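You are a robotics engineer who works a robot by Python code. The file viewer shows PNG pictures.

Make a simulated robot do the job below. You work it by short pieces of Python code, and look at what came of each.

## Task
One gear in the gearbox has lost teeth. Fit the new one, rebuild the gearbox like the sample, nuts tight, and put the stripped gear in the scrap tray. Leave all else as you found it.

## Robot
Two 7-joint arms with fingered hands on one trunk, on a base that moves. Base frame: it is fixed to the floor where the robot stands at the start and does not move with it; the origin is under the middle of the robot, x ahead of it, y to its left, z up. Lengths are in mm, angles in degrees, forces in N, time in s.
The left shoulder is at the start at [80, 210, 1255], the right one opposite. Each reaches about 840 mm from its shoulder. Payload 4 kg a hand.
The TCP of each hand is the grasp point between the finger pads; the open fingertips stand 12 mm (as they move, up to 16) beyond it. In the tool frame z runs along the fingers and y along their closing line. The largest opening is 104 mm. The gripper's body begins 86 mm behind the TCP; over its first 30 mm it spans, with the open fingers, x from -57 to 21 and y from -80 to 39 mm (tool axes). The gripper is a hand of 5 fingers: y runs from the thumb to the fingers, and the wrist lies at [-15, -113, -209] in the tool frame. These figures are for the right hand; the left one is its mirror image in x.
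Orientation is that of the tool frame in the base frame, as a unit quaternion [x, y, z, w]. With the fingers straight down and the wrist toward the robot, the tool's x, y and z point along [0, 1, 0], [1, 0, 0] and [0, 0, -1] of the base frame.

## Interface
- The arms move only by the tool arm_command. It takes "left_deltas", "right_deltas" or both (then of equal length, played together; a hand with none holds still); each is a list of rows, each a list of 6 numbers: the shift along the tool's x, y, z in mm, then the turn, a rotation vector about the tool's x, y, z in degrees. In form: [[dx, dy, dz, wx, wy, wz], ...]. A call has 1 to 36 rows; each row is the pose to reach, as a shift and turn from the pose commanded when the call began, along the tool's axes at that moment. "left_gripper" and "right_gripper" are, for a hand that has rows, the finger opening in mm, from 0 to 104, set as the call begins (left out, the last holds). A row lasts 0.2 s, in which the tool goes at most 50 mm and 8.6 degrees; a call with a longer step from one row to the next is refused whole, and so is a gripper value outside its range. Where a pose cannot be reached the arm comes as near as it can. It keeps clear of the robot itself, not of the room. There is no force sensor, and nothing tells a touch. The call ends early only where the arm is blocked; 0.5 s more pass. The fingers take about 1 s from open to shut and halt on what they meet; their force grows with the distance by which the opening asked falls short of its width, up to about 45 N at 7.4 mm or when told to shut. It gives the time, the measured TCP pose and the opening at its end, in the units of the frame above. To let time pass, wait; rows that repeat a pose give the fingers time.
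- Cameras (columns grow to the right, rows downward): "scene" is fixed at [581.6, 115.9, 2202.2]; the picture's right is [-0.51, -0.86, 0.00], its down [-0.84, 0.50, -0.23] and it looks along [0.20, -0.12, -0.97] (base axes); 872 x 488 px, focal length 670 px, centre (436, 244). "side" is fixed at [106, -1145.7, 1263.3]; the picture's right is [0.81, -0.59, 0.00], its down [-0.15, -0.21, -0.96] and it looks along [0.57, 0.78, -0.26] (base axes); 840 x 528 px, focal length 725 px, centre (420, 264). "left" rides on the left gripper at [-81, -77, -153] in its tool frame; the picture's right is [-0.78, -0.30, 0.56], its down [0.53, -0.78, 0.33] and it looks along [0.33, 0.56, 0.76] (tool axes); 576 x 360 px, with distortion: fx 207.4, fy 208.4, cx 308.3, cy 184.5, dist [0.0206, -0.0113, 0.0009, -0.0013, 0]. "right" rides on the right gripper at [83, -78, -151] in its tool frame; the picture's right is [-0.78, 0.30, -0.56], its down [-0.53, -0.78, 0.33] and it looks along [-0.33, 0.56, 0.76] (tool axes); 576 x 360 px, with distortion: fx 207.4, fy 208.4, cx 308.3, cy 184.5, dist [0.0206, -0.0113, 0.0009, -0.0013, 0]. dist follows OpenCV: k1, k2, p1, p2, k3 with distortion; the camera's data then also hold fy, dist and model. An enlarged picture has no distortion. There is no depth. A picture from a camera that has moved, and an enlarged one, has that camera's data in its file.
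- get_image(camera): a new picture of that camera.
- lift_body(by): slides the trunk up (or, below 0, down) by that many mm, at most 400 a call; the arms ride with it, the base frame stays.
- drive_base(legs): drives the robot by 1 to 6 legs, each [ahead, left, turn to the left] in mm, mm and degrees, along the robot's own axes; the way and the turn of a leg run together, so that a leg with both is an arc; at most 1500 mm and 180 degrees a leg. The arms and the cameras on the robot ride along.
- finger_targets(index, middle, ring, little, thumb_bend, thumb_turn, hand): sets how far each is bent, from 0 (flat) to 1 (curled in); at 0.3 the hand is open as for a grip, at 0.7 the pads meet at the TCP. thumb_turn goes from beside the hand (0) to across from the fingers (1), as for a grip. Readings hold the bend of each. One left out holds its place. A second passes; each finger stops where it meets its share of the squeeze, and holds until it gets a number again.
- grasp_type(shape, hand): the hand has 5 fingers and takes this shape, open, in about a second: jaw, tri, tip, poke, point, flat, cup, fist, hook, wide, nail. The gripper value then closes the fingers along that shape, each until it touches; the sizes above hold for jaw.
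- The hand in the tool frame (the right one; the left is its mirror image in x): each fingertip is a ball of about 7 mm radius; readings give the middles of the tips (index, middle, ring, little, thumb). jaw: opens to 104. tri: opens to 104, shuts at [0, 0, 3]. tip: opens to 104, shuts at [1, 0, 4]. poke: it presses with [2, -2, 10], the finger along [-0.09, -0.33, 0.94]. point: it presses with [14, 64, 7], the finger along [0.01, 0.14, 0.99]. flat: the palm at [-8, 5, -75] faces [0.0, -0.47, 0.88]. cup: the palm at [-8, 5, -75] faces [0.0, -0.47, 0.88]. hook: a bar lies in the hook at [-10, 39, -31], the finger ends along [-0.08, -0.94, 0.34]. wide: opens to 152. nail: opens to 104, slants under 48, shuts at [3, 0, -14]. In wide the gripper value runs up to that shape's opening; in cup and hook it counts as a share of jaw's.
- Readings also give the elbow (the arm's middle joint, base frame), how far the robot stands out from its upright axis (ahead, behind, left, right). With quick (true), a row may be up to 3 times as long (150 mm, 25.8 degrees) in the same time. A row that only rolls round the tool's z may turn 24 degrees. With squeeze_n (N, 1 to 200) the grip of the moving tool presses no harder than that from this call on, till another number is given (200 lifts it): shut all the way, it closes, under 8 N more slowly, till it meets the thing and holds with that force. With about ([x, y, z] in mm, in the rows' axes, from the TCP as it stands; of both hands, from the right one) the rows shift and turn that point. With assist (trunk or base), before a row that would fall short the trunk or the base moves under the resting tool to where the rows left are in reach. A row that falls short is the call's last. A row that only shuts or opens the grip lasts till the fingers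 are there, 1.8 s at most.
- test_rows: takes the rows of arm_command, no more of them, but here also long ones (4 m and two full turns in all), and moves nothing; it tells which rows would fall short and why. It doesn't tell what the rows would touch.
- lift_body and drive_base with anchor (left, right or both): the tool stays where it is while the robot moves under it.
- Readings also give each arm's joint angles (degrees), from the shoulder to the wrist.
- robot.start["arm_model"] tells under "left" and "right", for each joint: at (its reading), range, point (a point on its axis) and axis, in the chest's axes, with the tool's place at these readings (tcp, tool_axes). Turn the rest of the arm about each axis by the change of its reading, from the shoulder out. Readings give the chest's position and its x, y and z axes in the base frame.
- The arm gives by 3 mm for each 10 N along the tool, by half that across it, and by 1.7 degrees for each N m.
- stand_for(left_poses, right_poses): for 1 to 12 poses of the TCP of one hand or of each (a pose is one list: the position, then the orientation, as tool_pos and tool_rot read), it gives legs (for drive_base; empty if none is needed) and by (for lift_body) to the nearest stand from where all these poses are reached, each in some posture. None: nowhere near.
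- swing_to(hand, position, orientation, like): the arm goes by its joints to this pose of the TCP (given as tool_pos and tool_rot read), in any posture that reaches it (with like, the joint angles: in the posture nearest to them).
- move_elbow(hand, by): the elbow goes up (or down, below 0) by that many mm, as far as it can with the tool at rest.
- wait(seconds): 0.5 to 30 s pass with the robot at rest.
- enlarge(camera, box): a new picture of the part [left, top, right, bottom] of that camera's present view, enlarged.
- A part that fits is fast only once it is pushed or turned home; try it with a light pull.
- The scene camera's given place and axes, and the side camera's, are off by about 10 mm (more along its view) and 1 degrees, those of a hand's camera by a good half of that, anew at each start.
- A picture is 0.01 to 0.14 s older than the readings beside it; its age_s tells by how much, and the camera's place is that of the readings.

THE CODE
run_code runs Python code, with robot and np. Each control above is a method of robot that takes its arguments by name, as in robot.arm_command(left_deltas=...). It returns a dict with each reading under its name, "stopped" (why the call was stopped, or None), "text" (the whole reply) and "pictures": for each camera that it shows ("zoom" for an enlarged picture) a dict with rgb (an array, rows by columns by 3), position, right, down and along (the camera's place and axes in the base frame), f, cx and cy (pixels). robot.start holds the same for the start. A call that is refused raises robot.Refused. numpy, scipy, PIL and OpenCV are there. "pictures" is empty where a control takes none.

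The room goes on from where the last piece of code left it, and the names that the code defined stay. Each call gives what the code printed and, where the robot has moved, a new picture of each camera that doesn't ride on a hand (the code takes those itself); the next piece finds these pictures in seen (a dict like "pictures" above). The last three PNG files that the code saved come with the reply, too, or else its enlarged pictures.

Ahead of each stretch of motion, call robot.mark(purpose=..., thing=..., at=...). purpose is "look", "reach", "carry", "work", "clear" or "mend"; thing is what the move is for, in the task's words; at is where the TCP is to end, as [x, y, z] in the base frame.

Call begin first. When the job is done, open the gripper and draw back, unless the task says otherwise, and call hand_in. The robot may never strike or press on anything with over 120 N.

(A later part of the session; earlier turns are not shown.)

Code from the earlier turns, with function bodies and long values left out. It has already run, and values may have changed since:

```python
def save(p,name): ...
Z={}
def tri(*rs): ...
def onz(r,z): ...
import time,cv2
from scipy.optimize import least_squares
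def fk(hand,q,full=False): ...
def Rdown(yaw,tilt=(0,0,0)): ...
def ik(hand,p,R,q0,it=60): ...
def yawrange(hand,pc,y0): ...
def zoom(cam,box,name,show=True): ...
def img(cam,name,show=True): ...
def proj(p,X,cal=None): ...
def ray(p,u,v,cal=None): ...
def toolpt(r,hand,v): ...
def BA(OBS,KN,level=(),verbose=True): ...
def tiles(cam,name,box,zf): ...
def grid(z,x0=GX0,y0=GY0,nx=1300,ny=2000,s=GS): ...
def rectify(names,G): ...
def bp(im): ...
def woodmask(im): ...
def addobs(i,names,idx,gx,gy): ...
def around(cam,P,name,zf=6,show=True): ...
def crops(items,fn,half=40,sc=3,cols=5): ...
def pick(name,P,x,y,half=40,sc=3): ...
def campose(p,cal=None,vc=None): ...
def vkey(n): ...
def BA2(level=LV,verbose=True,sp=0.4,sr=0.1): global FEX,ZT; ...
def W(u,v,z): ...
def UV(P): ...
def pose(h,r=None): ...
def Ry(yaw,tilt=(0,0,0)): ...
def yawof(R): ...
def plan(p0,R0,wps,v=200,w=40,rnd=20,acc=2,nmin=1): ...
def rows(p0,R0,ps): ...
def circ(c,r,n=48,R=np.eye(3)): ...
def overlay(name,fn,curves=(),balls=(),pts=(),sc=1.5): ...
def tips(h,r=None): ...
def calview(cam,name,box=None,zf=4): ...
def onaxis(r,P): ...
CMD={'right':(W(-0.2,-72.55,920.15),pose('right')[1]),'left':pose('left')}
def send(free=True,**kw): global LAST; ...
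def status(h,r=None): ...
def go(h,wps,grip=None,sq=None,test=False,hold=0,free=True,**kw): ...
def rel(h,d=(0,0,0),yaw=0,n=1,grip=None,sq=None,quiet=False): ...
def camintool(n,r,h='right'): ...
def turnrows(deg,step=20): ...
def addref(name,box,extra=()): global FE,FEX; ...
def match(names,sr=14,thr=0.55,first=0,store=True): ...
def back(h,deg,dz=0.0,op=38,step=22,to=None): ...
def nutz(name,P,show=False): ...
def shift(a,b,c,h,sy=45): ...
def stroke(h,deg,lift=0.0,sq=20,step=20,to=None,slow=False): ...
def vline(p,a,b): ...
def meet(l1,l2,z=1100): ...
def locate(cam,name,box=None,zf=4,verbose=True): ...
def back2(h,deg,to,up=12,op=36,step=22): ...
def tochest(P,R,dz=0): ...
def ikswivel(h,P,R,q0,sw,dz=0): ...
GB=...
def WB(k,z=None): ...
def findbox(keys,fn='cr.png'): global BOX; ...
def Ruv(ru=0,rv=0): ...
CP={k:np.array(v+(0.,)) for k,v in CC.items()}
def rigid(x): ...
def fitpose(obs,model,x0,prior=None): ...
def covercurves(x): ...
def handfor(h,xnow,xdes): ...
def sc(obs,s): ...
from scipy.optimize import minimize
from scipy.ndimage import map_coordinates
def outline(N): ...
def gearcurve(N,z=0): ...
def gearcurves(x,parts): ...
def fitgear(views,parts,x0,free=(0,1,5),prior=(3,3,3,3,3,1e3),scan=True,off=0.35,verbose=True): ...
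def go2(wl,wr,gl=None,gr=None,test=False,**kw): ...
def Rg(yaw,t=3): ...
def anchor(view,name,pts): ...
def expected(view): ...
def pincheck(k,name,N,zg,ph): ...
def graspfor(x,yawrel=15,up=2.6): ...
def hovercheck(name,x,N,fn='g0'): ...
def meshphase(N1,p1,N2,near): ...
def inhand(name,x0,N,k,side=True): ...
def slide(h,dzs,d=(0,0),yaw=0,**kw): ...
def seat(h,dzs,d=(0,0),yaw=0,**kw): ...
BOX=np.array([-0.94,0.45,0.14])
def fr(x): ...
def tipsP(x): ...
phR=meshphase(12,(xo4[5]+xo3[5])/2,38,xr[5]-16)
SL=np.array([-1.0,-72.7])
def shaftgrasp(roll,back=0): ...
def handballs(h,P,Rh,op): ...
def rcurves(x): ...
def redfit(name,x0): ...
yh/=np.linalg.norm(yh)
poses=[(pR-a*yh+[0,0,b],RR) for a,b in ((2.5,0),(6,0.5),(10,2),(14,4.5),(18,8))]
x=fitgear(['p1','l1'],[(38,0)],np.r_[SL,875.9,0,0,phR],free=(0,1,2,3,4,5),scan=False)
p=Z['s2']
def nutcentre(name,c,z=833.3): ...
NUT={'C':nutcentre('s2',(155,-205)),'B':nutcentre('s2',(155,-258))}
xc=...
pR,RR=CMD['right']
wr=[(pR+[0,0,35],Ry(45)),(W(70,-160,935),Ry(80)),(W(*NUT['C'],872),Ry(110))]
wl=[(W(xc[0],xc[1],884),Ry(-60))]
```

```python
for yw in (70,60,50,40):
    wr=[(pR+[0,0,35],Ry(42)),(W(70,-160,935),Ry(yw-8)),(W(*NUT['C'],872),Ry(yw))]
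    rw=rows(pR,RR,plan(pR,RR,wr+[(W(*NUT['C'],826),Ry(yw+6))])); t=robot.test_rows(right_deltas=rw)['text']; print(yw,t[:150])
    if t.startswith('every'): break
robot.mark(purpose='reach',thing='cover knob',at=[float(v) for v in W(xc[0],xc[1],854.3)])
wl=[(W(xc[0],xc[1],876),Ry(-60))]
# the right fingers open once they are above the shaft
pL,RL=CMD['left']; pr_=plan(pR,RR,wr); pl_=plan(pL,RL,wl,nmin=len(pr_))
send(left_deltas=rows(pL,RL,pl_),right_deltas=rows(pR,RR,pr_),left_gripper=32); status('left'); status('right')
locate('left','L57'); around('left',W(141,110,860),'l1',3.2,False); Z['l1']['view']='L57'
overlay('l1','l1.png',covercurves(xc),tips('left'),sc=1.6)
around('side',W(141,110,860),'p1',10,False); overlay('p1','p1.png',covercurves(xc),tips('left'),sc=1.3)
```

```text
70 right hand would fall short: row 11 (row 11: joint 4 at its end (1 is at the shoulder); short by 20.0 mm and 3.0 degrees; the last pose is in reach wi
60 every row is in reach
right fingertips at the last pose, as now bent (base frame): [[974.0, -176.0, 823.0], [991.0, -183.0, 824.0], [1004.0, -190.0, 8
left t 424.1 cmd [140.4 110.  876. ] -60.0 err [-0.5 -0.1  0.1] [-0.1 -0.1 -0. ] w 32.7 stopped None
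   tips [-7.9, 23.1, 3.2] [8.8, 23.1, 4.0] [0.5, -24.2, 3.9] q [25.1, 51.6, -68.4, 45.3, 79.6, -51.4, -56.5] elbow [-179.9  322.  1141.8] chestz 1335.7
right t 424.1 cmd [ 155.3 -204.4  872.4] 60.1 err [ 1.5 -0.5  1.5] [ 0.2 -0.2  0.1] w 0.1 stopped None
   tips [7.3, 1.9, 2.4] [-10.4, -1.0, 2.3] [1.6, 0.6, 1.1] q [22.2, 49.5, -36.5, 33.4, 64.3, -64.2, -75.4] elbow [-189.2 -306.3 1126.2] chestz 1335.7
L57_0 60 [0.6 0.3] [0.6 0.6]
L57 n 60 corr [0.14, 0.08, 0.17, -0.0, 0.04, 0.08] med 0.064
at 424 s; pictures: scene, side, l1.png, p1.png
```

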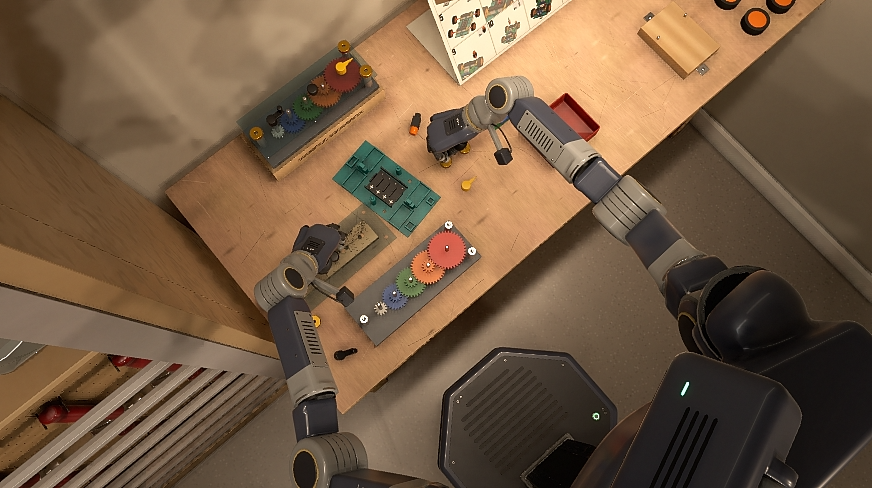

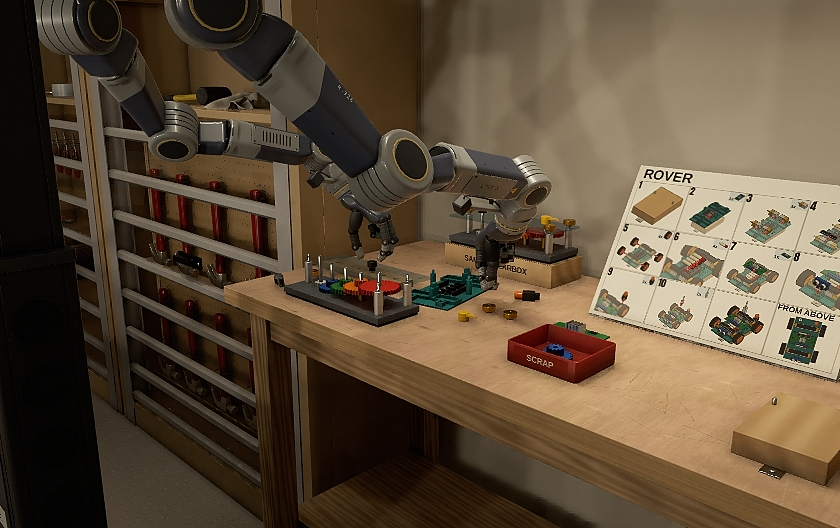

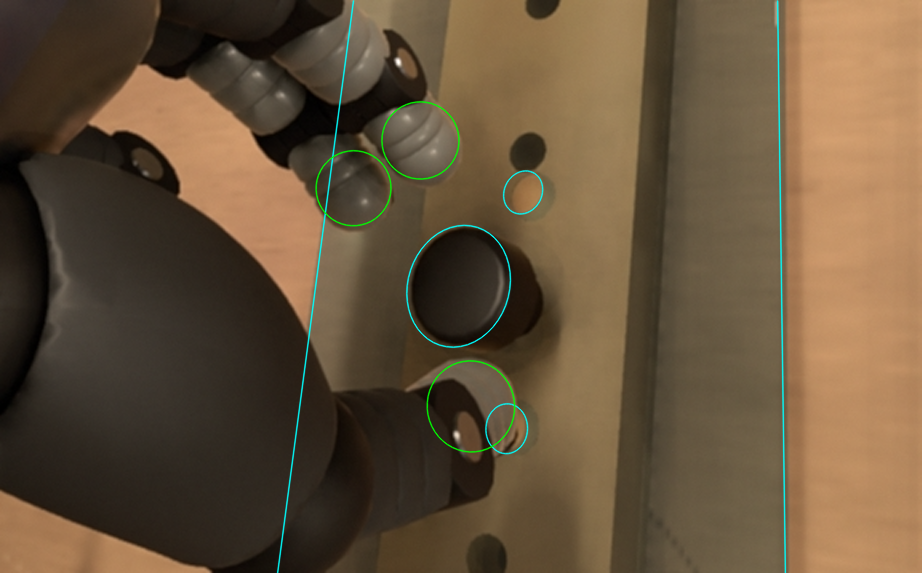

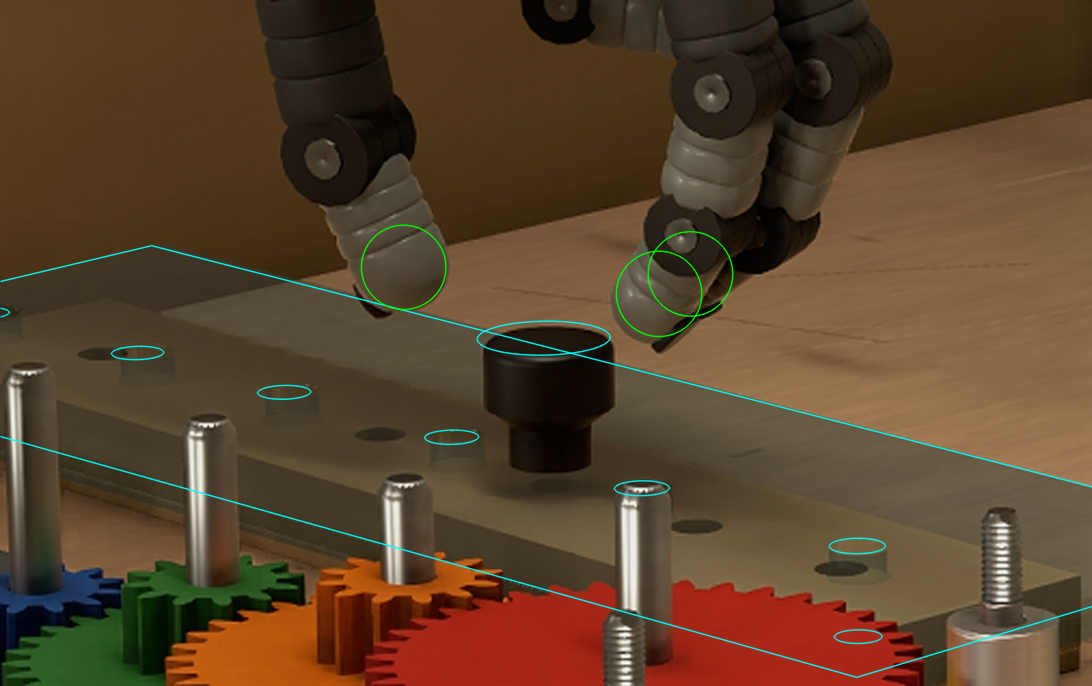

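```python
def discfit(name,c,z,r,rng=2.5):
    p=Z[name]; f=cv2.GaussianBlur(p['rgb'].astype(np.float32).min(2),(0,0),0.8)
    def sc(x):
        a=proj(p,circ(W(x[0],x[1],z),r-0.45)); b=proj(p,circ(W(x[0],x[1],z),r+0.45))
        return -np.tanh((map_coordinates(f,[a[:,1]-.5,a[:,0]-.5],order=1)-map_coordinates(f,[b[:,1]-.5,b[:,0]-.5],order=1))/60).mean()
    c=min(([c[0]+a,c[1]+b] for a in np.arange(-rng,rng+.1,0.25) for b in np.arange(-rng,rng+.1,0.25)),key=sc)
    s=minimize(sc,c,method='Nelder-Mead',options=dict(initial_simplex=np.array(c)+[[0,0],[.2,0],[0,.2]])); return s.x,-s.fun
def pintops(keys=('A','I','B','G','O','R','SB','SC')):
    T={}; it=[]
    for k in keys:
        around('scene',WB(k),'fb'+k,8,False); c,s=discfit('fb'+k,UV(WB(k))[:2],GB[k][2],2.4 if k in 'IBGOR' else 1.9); T[k]=c
        print(k,np.round(c,2).tolist(),'off',np.round(c-UV(WB(k))[:2],2).tolist(),round(s,2)); it.append(('fb'+k,W(*c,GB[k][2]),k))
    crops(it,'cr.png',half=30,sc=4,cols=4); return T
TOP=pintops()
slide('left',[-7,-15,-20,-21.6],d=(0.5,-0.3))
rel('left',(0,0,0),n=2,grip=14.5,sq=18)
locate('left','L58'); around('left',W(141,110,860),'l1',3.2,False); Z['l1']['view']='L58'
overlay('l1','l1.png',covercurves(xc),sc=1.6)
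around('side',W(141,110,860),'p1',10,False); overlay('p1','p1.png',covercurves(xc),sc=1.3)
```

```text
A [-1.3, 143.16] off [-0.01, -0.29] 0.99
I [-1.37, 103.53] off [-0.18, 0.08] 0.94
B [-1.6, 65.49] off [-0.5, 0.04] 0.99
G [-1.11, 23.3] off [-0.11, -0.15] 0.98
O [-1.83, -22.23] off [-0.95, 0.32] 0.98
R [-0.49, -72.12] off [0.28, 0.43] 0.95
SB [-36.14, -108.36] off [0.53, 0.28] 0.98
SC [35.68, -108.01] off [0.35, 0.45] 0.97
left t 425.2 cmd [140.9 109.7 854.4] -60.0 err [ 0.1  1.1 -0.3] [ 0.1 -0.   0.1] w 32.7 stopped None
   tips [-7.9, 23.1, 3.2] [8.8, 23.1, 4.0] [0.5, -24.2, 3.9] q [22.6, 50.5, -66.8, 40.4, 81.0, -49.6, -60.7] elbow [-182.3  315.9 1137.4] chestz 1335.7
left t 426.9 cmd [140.9 109.7 854.4] -60.0 err [-0.1  0.9 -0.7] [-0.  -0.1 -0.1] w 16.0 stopped None
   tips [-9.7, 14.5, 4.0] [8.7, 13.0, 3.1] [-0.1, -14.6, 1.2] q [22.6, 50.5, -66.8, 40.4, 81.0, -49.5, -60.7] elbow [-182.3  315.9 1137.4] chestz 1334.5
L58_0 45 [ 0.5 -0.3] [0.2 0.7]
L58 n 45 corr [-0.29, 0.15, 0.07, -0.03, 0.05, 0.06] med 0.038
at 427 s; pictures: scene, side, cr.png, l1.png, p1.png
```

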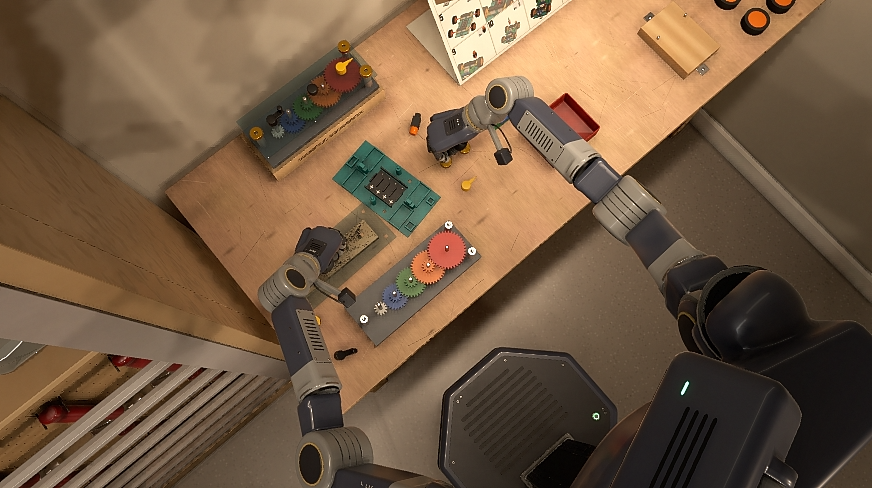

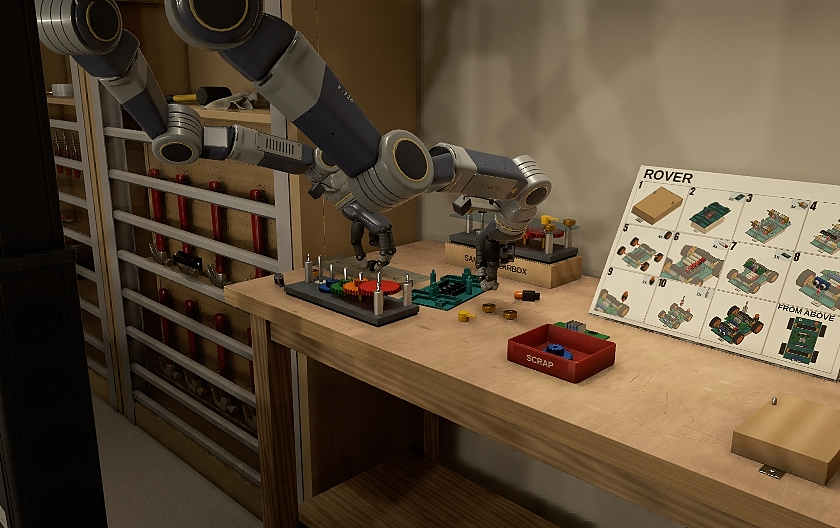

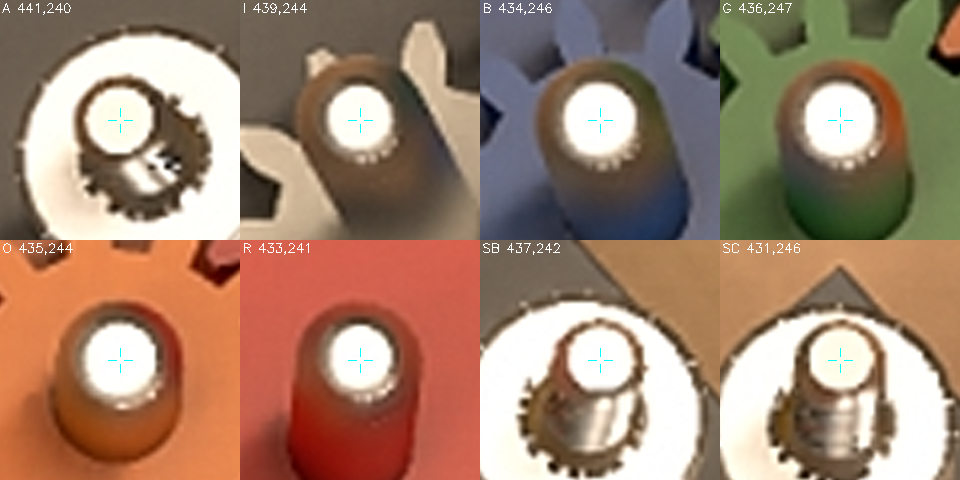

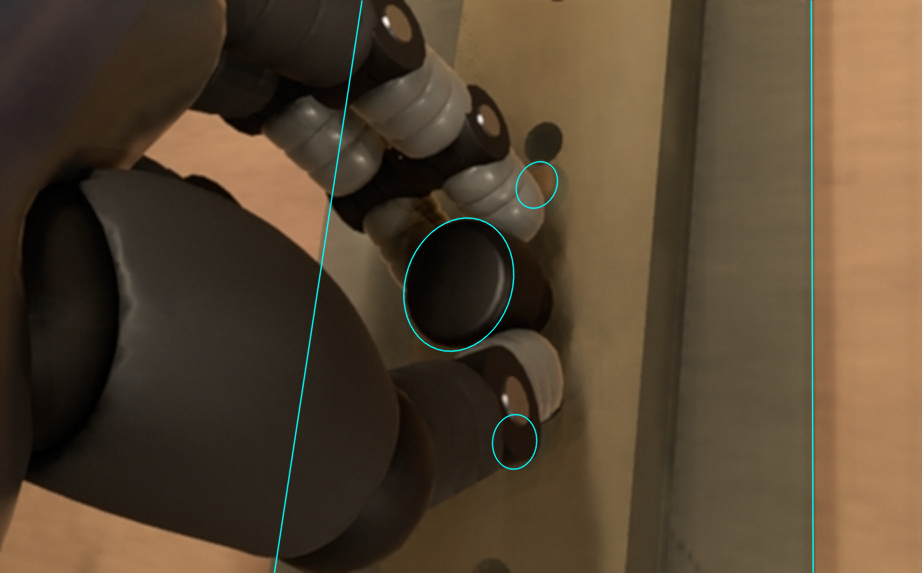

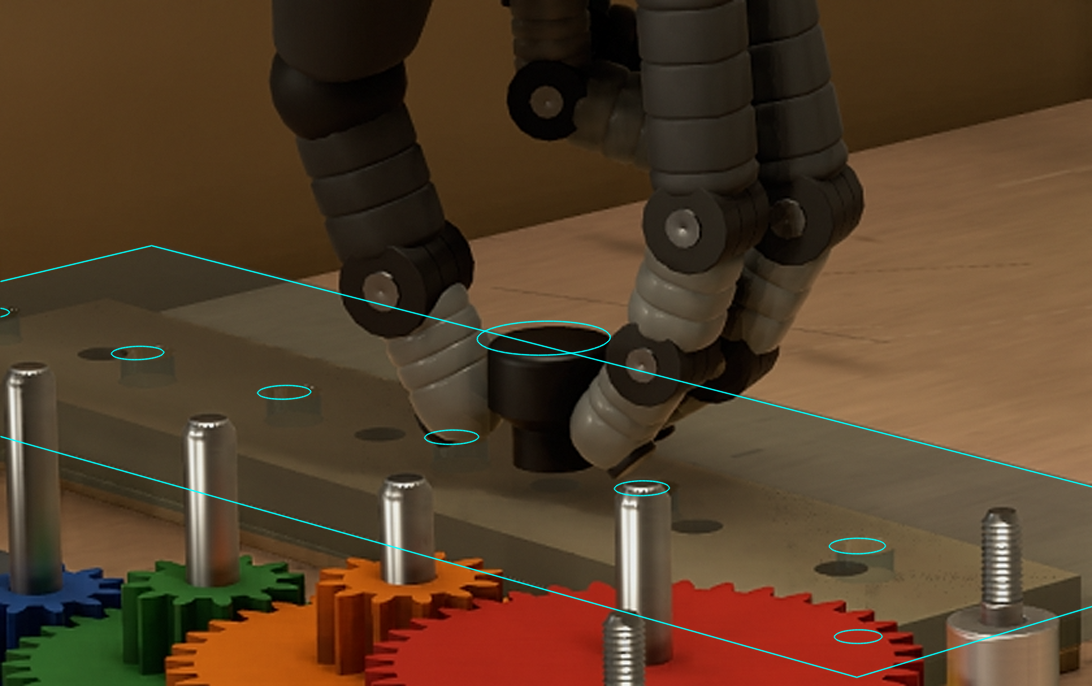

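```python
def fb(x):
    a=np.radians(x[2]); return np.concatenate([x[:2]+[GB[k][0]*np.cos(a)-GB[k][1]*np.sin(a),GB[k][0]*np.sin(a)+GB[k][1]*np.cos(a)]-TOP[k] for k in TOP])
BOX=least_squares(fb,BOX).x; print(BOX.round(2).tolist())
robot.mark(purpose='carry',thing='cover onto the gearbox',at=[float(v) for v in W(BOX[0],BOX[1],899)])
slide('left',[2,6,13,22,28])
def coverviews(name,x):
    o,R=rigid(x)
    try: locate('left',name)
    except Exception as e: print('no locate',e)
    around('left',o+R@[0,-20,0],'l1',1.8,False); Z['l1']['view']=name
    around('scene',o+R@[0,17,0],'s1',3.8,False); around('side',o+R@[0,0,0],'p1',5,False)
def covershow(x,extra=()):
    o,R=rigid(x); cv=covercurves(x)+list(extra)
    bot=[np.array([o+R@(CP[k]-[0,0,5]) for k in ('nl','nr','fr')])]
    overlay('l1','l1.png',cv,sc=1.7); overlay('s1','s1.png',cv,sc=1.4); overlay('p1','p1.png',cv+bot,sc=1.4)
x=xc+[0,0,27.5,0,0,0]; coverviews('L59',x); covershow(x)
```

```text
[-1.01, 0.6, 0.27]
left t 428.4 cmd [140.9 109.7 882.4] -60.0 err [ 0.1  1.4 -0.8] [-0.  -0.1  0.2] w 16.1 stopped None
   tips [-7.7, 14.8, 3.4] [8.7, 13.0, 3.1] [-0.1, -14.6, 1.2] q [25.5, 51.6, -67.7, 46.7, 78.3, -52.4, -55.3] elbow [-182.   322.3 1141.3] chestz 1334.5
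L59_0 59 [-0.3 -1. ] [1.  0.8]
L59 n 59 corr [-0.43, -0.42, -0.57, -0.05, -0.01, -0.02] med 0.061
at 428 s; pictures: scene, side, l1.png, s1.png, p1.png
```

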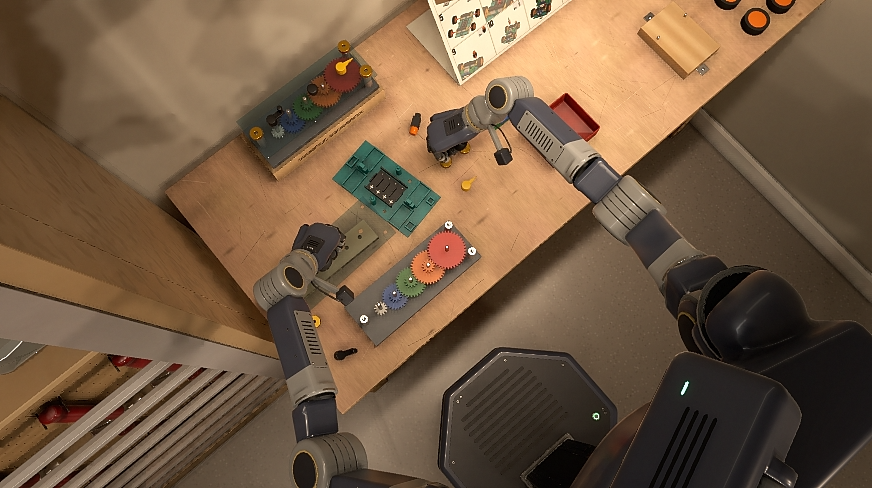

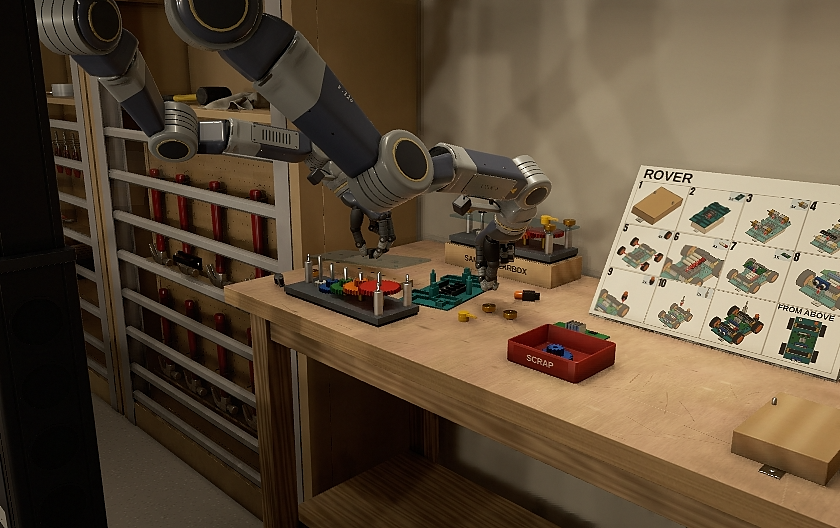

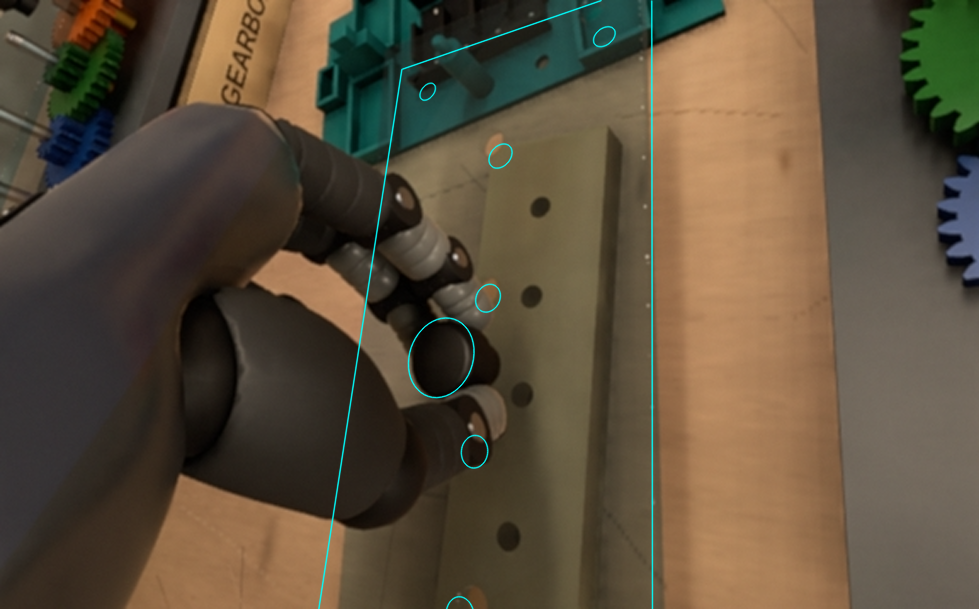

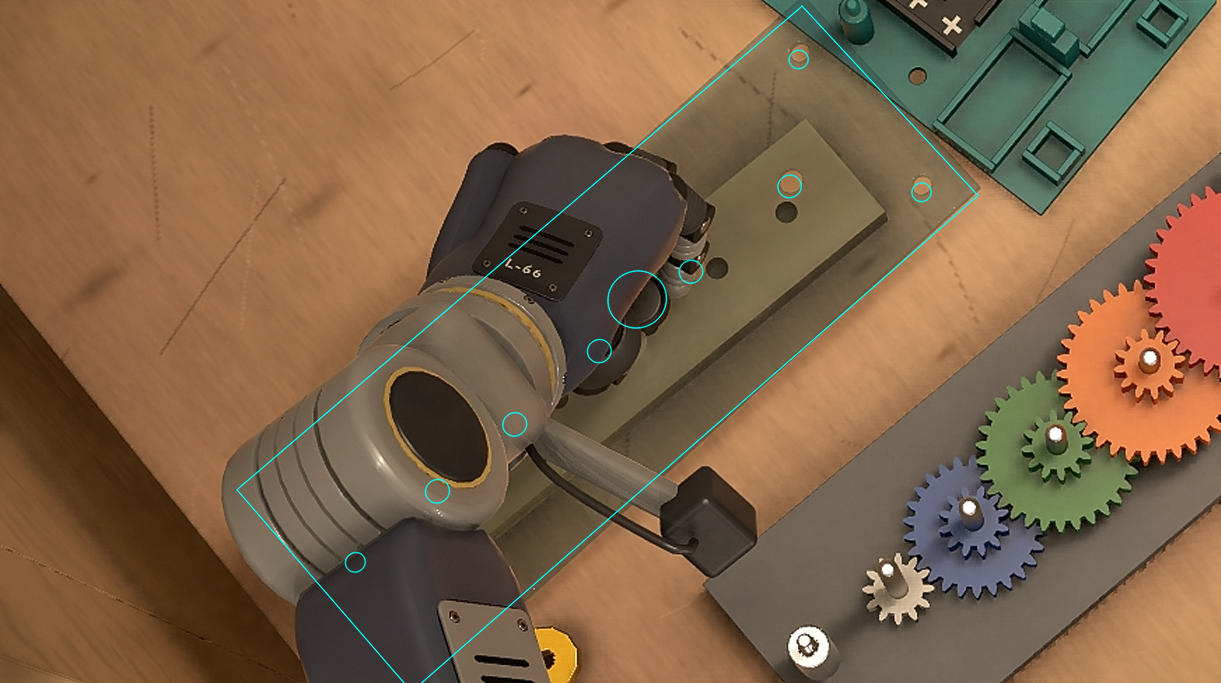

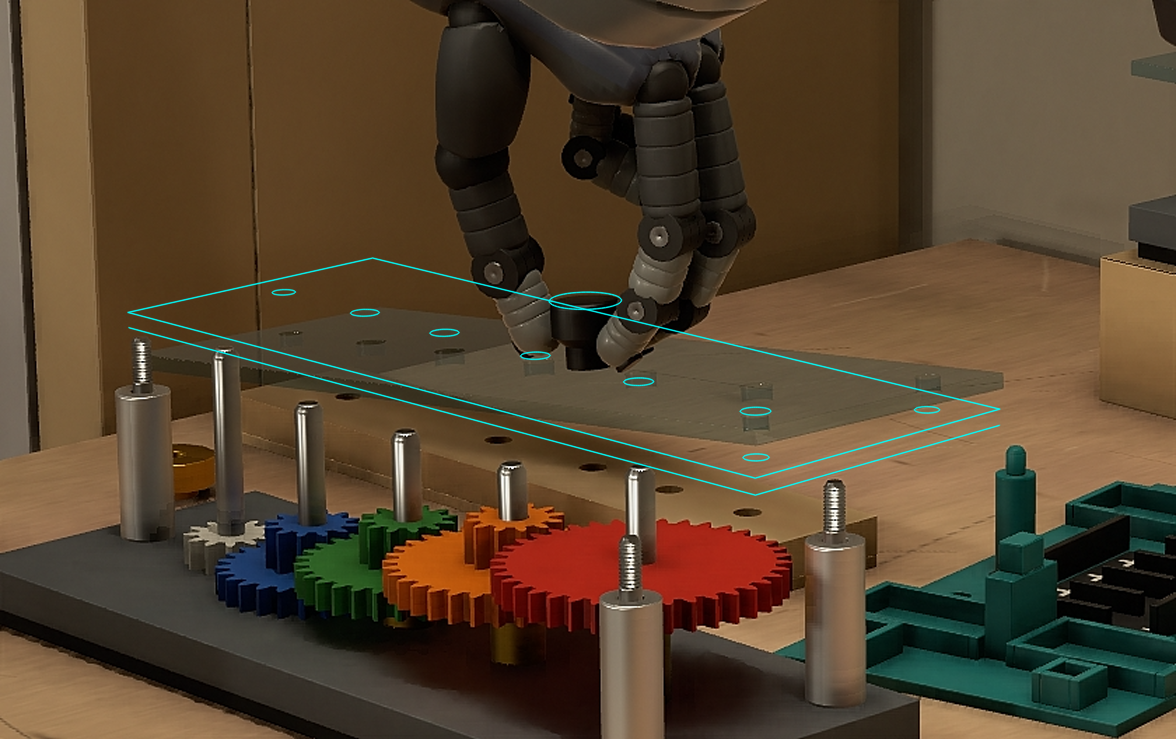

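```python
obs=[('p1','hA',290/1.4,340/1.4),('p1','hI',371/1.4,348/1.4),('p1','hB',450/1.4,358/1.4),('p1','hG',538/1.4,367/1.4),('p1','hR',757/1.4,392/1.4),('p1','hSC',928/1.4,382/1.4),('p1','fr',1003/1.4,373/1.4),('p1','knob',585/1.4,302/1.4),
('s1','hSC',799/1.4,54/1.4),('s1','hR',793/1.4,181/1.4),('s1','hSB',922/1.4,185/1.4),('l1','hR',497/1.7,146/1.7),('l1','knob',440/1.7,356/1.7)]
x1=fitpose(obs,CP,x+[0,0,0,-5,0,0])
def coverfit(x0,views=('s1','p1','l1'),verbose=True):
    x0=np.array(x0,float); P=[];Nn=[];V=[]
    def add(p,n,v): P.append(p);Nn.append(n);V.extend([v]*len(p))
    a=np.linspace(0,2*np.pi,24,endpoint=False); rad=np.c_[np.cos(a),np.sin(a),0*a]
    for v in views:
        for k in GB:
            if v!='p1': add(CP['h'+k]+rad*(4.3 if k in 'IBGOR' else 3.5),rad,v)
        for (k1,k2,nv) in (('nl','nr',(-1,0,0)),('nr','fr',(0,-1,0)),('fr','fl',(1,0,0)),('fl','nl',(0,1,0))):
            t=np.linspace(0,1,60 if nv[0] else 30)[:,None]; p=CP[k1]*(1-t)+CP[k2]*t
            near=(k1=='nl') or (k1=='nr' and v=='p1') or (k1=='fl' and v=='s1')
            add(p-[0,0,5*near],np.tile(np.array(nv,float)*(3 if v=='p1' else 1),(len(p),1)),v)
        if v=='p1':
            for k,nv in (('fr',(0.7,-0.7,0)),('nl',(-0.7,0.7,0))): add(np.tile(CP[k],(12,1))-np.outer(np.linspace(0.5,4.5,12),[0,0,1]),np.tile(nv,(12,1)),v)
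    P=np.vstack(P);Nn=np.vstack(Nn);V=np.array(V)
    F={v:np.log(cv2.GaussianBlur(Z[v]['rgb'].astype(np.float32),(0,0),0.8)+8) for v in views}
    def samp(f,uv): return np.stack([map_coordinates(f[...,c],[uv[:,1]-0.5,uv[:,0]-0.5],order=1,mode='nearest') for c in range(3)],1)
    def score(x,off):
        o,R=rigid(x); t=0
        for v in views:
            m=V==v; d=samp(F[v],proj(Z[v],o+(P[m]+Nn[m]*off)@R.T))-samp(F[v],proj(Z[v],o+(P[m]-Nn[m]*off)@R.T))
            t+=np.tanh(np.maximum(d[:,0],0)/0.2).mean()
        return t/len(views)
    y=x0
    for off in (1.2,0.7,0.4):
        sx=np.vstack([y]+[y+np.eye(6)[i]*off*[.6,.6,.6,.3,.6,.3][i] for i in range(6)])
        y=minimize(lambda x:-score(x,off),y,method='Nelder-Mead',options=dict(initial_simplex=sx,xatol=0.01,fatol=1e-5,maxfev=900)).x
    if verbose: print('cover',np.round(y,2).tolist(),'score',round(score(y,0.4),3))
    return y
x2=coverfit(x1); covershow(x2)
```

```text
pose [140.22, 108.48, 868.65, -5.51, 0.82, 1.85] res [0.0, -0.2, -0.2, 0.3, -0.3, 0.1, 0.3, 0.6, 0.2, 0.9, 0.3, 0.8, -0.5, -0.4, -0.2, -1.2, 0.6, -0.6, -0.4, 0.2, 0.5, 0.2, -1.0, -0.5, -0.5, 0.6]
cover [140.11, 108.2, 868.9, -5.65, 1.63, 2.01] score 0.279
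at 428 s; pictures: l1.png, s1.png, p1.png
```

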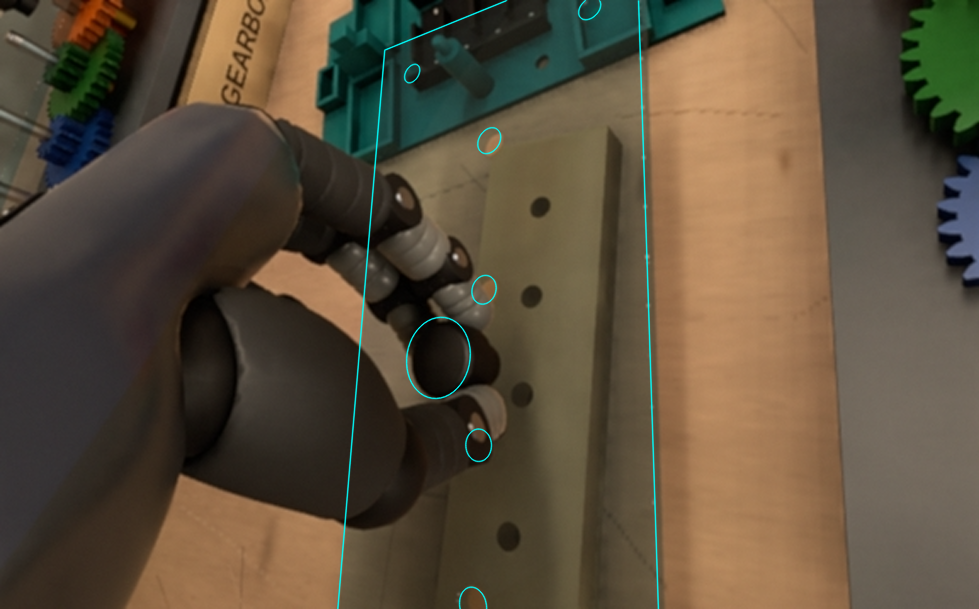

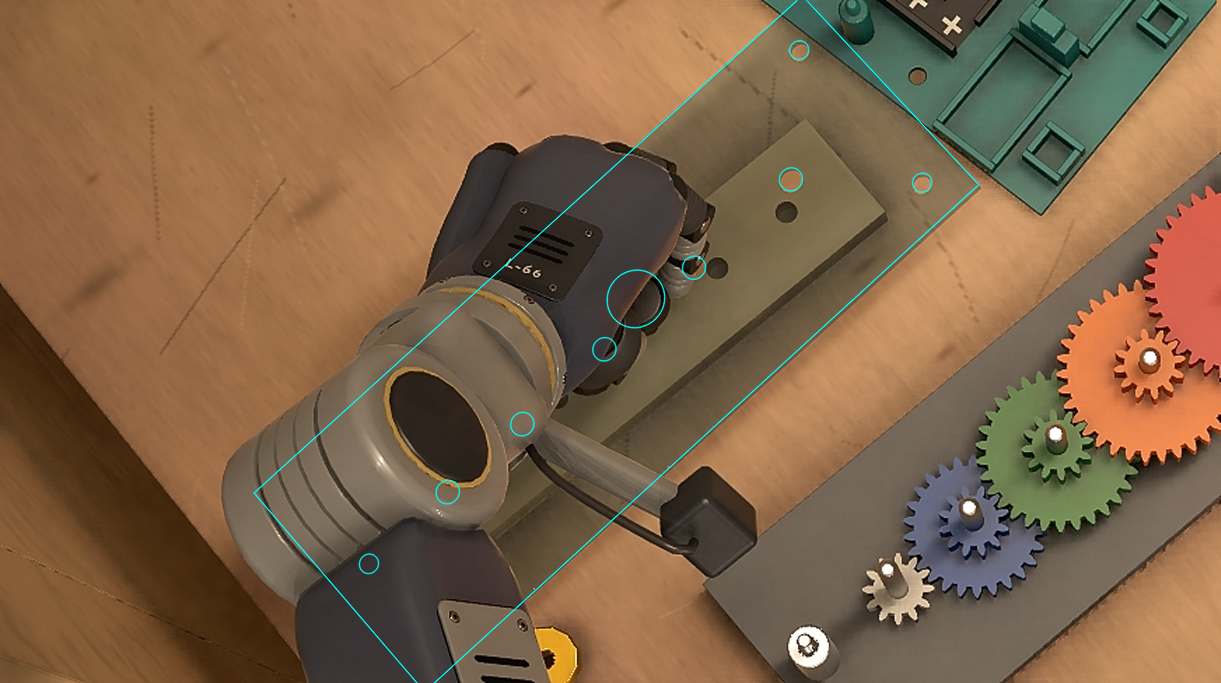

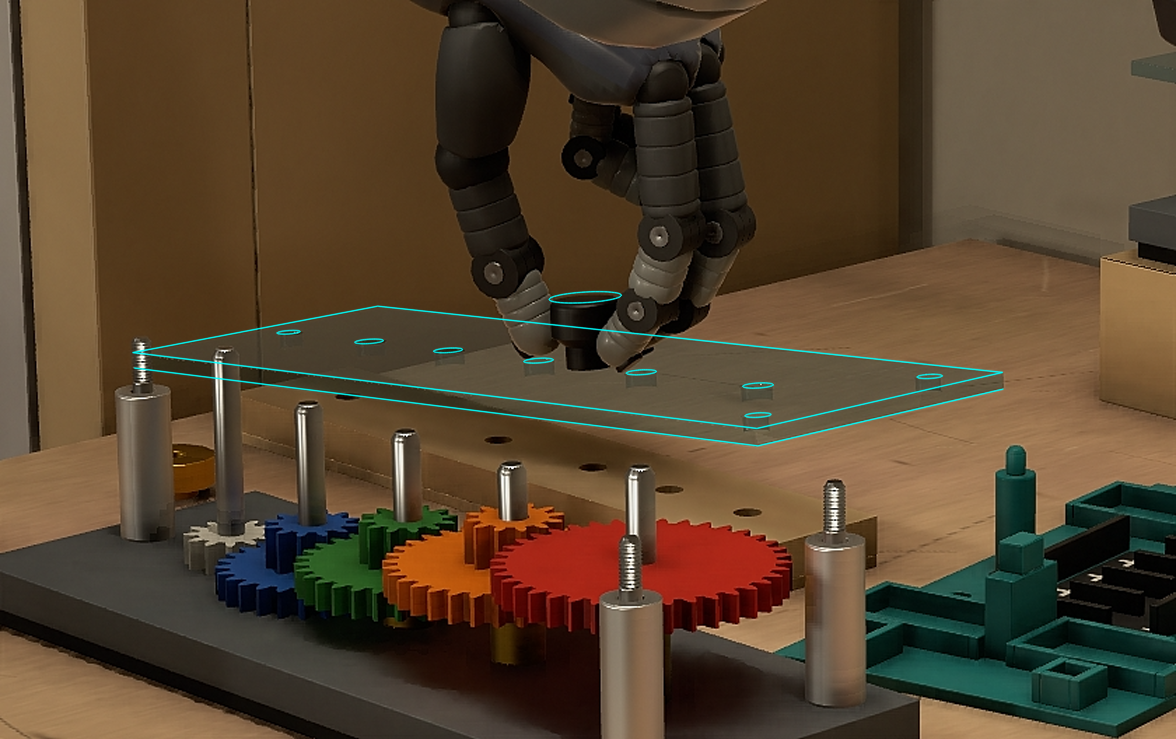

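```python
xn=(x1+x2)/2
Pa,Ra=handfor('left',xn,[125,98,930,0,0,1.6]); Pb,Rb=handfor('left',xn,[BOX[0]+4,BOX[1]+3,932,1,0,BOX[2]]); Pc,Rc_=handfor('left',xn,[BOX[0],BOX[1],920,1,0,BOX[2]])
wl=[(Pa,Ra,110),(Pb,Rb),(Pc,Rc_,60)]
t=robot.test_rows(left_deltas=rows(*CMD['left'],plan(*CMD['left'],wl+[(Pc-[0,0,36],Rc_)],v=150)))['text']; print(t[:200])
if t.startswith('every'):
    go('left',wl,v=150)
    x=np.array([BOX[0],BOX[1],920,0,0,BOX[2]]); coverviews('L60',x); covershow(x)
```

```text
every row is in reach
left fingertips at the last pose, as now bent (base frame): [[799.0, -17.0, 892.0], [812.0, -5.0, 894.0], [814.0, 10.0, 964.0], [823.0, 17.0, 970.0], [788.0, 12.0, 897.0]]
left t 431.1 cmd [ -0.4   0.5 933.9] -61.3 err [0.7 0.6 0.8] [-0.1 -0.   0.3] w 15.2 stopped None
   tips [-9.0, 14.2, 4.4] [9.4, 13.9, 3.7] [-0.4, -15.9, 3.1] q [31.5, 46.8, -85.8, 89.2, 46.3, -60.1, -7.5] elbow [-209.   337.1 1128.5] chestz 1334.7
L60_0 103 [-1.6  1. ] [1.1 1.1]
L60 n 103 corr [-0.52, -0.14, 0.9, -0.11, -0.05, 0.03] med 0.074
at 431 s; pictures: scene, side, l1.png, s1.png, p1.png
```

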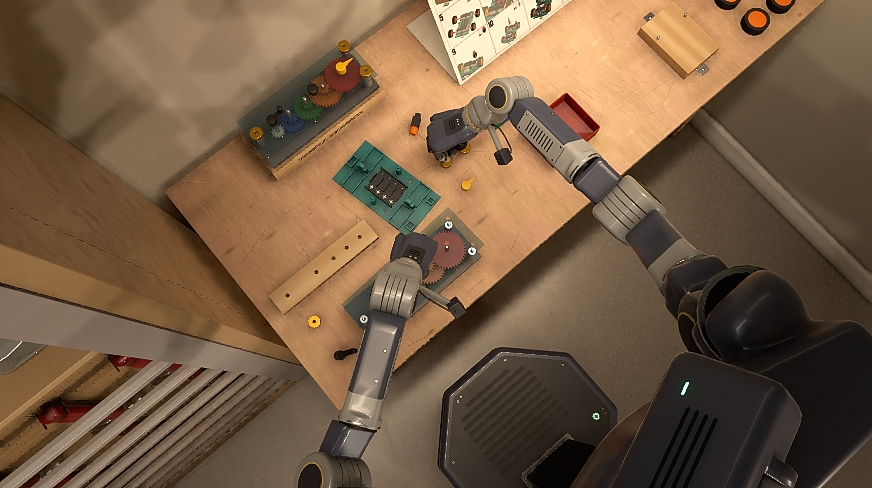

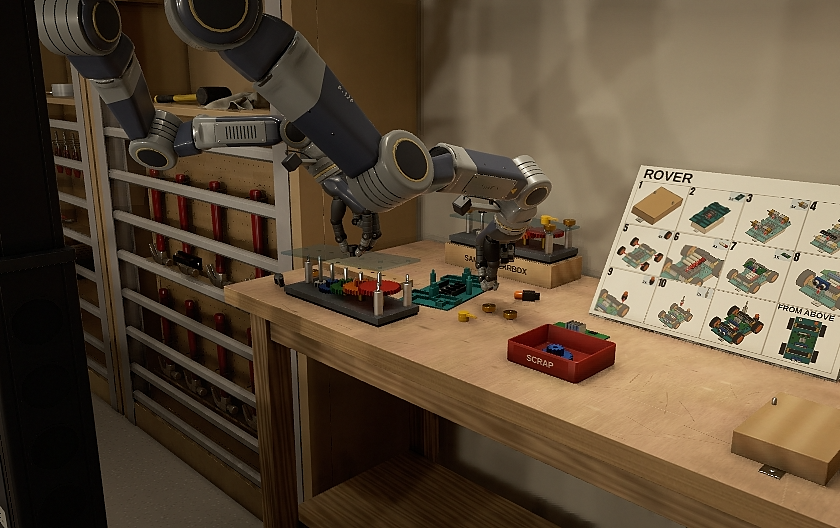

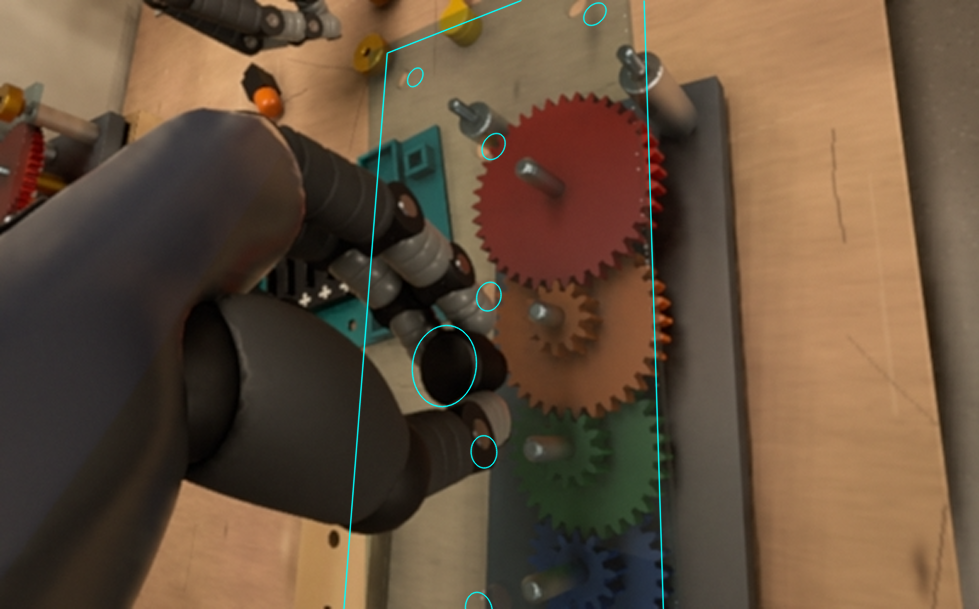

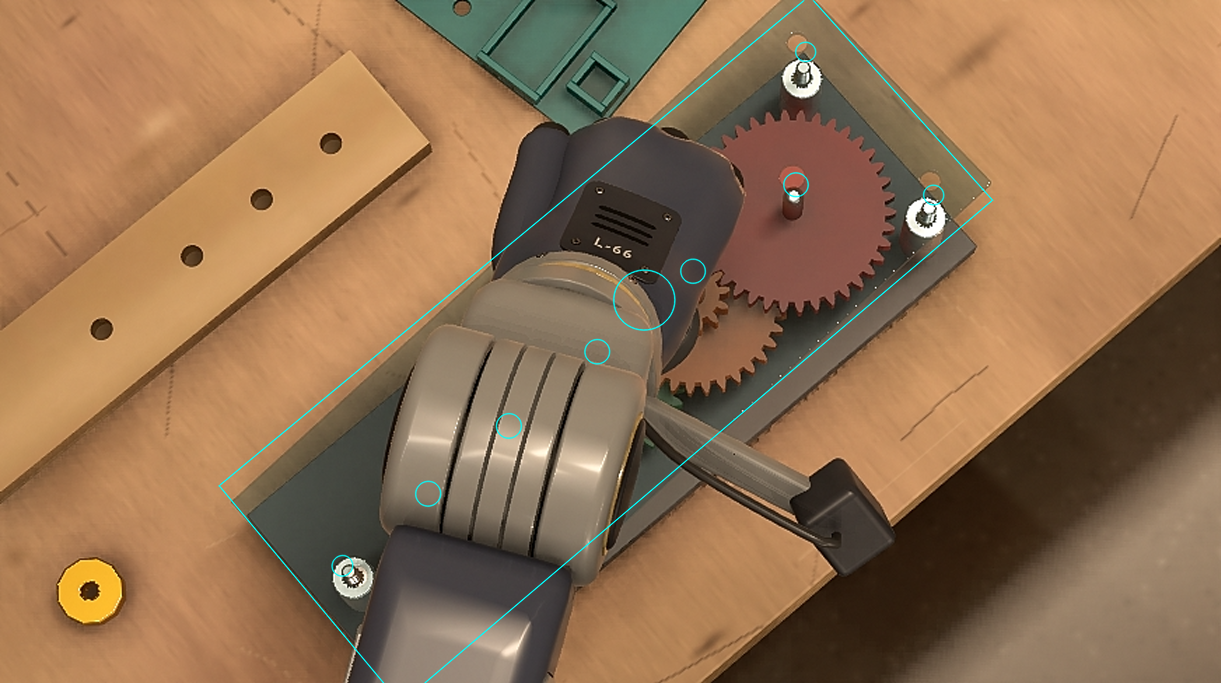

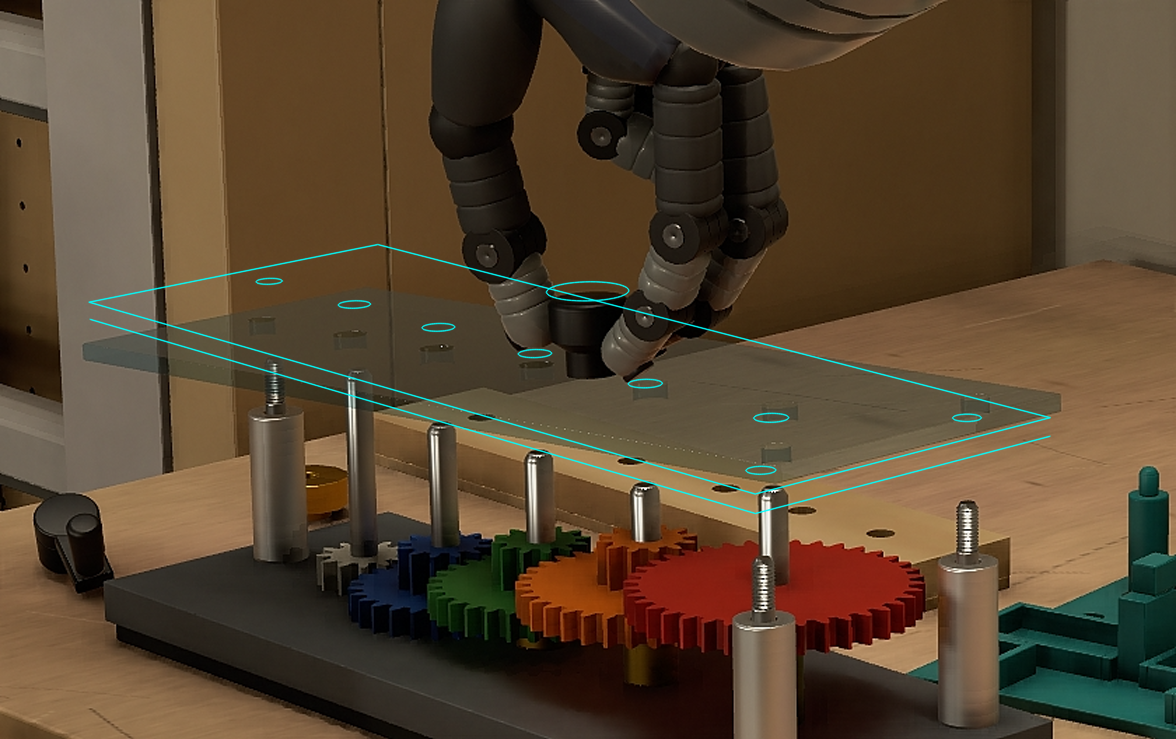

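```python
obs=[('p1','hA',262/1.4,325/1.4),('p1','hI',350/1.4,341/1.4),('p1','hB',437/1.4,355/1.4),('p1','hG',535/1.4,371/1.4),('p1','hSB',776/1.4,454/1.4),('p1','fr',1060/1.4,394/1.4),('p1','nl',83/1.4,343/1.4),('p1','knob',586/1.4,297/1.4),
('s1','hSC',797/1.4,42/1.4),('s1','hR',792/1.4,176/1.4),('s1','hSB',930/1.4,181/1.4),('s1','nr',991/1.4,184/1.4),('l1','knob',446/1.7,366/1.7),('l1','hSB',576/1.7,9/1.7)]
x1=fitpose(obs,CP,x+[0,0,0,-3.5,0,2])
x2=coverfit(x1,('s1','p1')); x3=coverfit(x1); covershow(x2)
```

```text
pose [-0.46, -0.13, 918.8, -3.48, 0.36, 2.18] res [-0.2, 0.3, -0.0, -0.0, -0.0, 0.2, 0.5, 0.4, 0.5, 0.6, -0.1, -0.6, -0.1, -0.3, 0.6, -0.5, 0.1, 0.3, 0.1, 0.4, 0.1, 0.2, -0.5, -0.4, -0.6, 0.6, 0.6, -0.3]
cover [-0.29, -0.1, 918.42, -3.63, 0.79, 2.25] score 0.44
cover [-0.47, -0.32, 918.48, -3.63, 0.81, 2.24] score 0.333
at 431 s; pictures: l1.png, s1.png, p1.png
```

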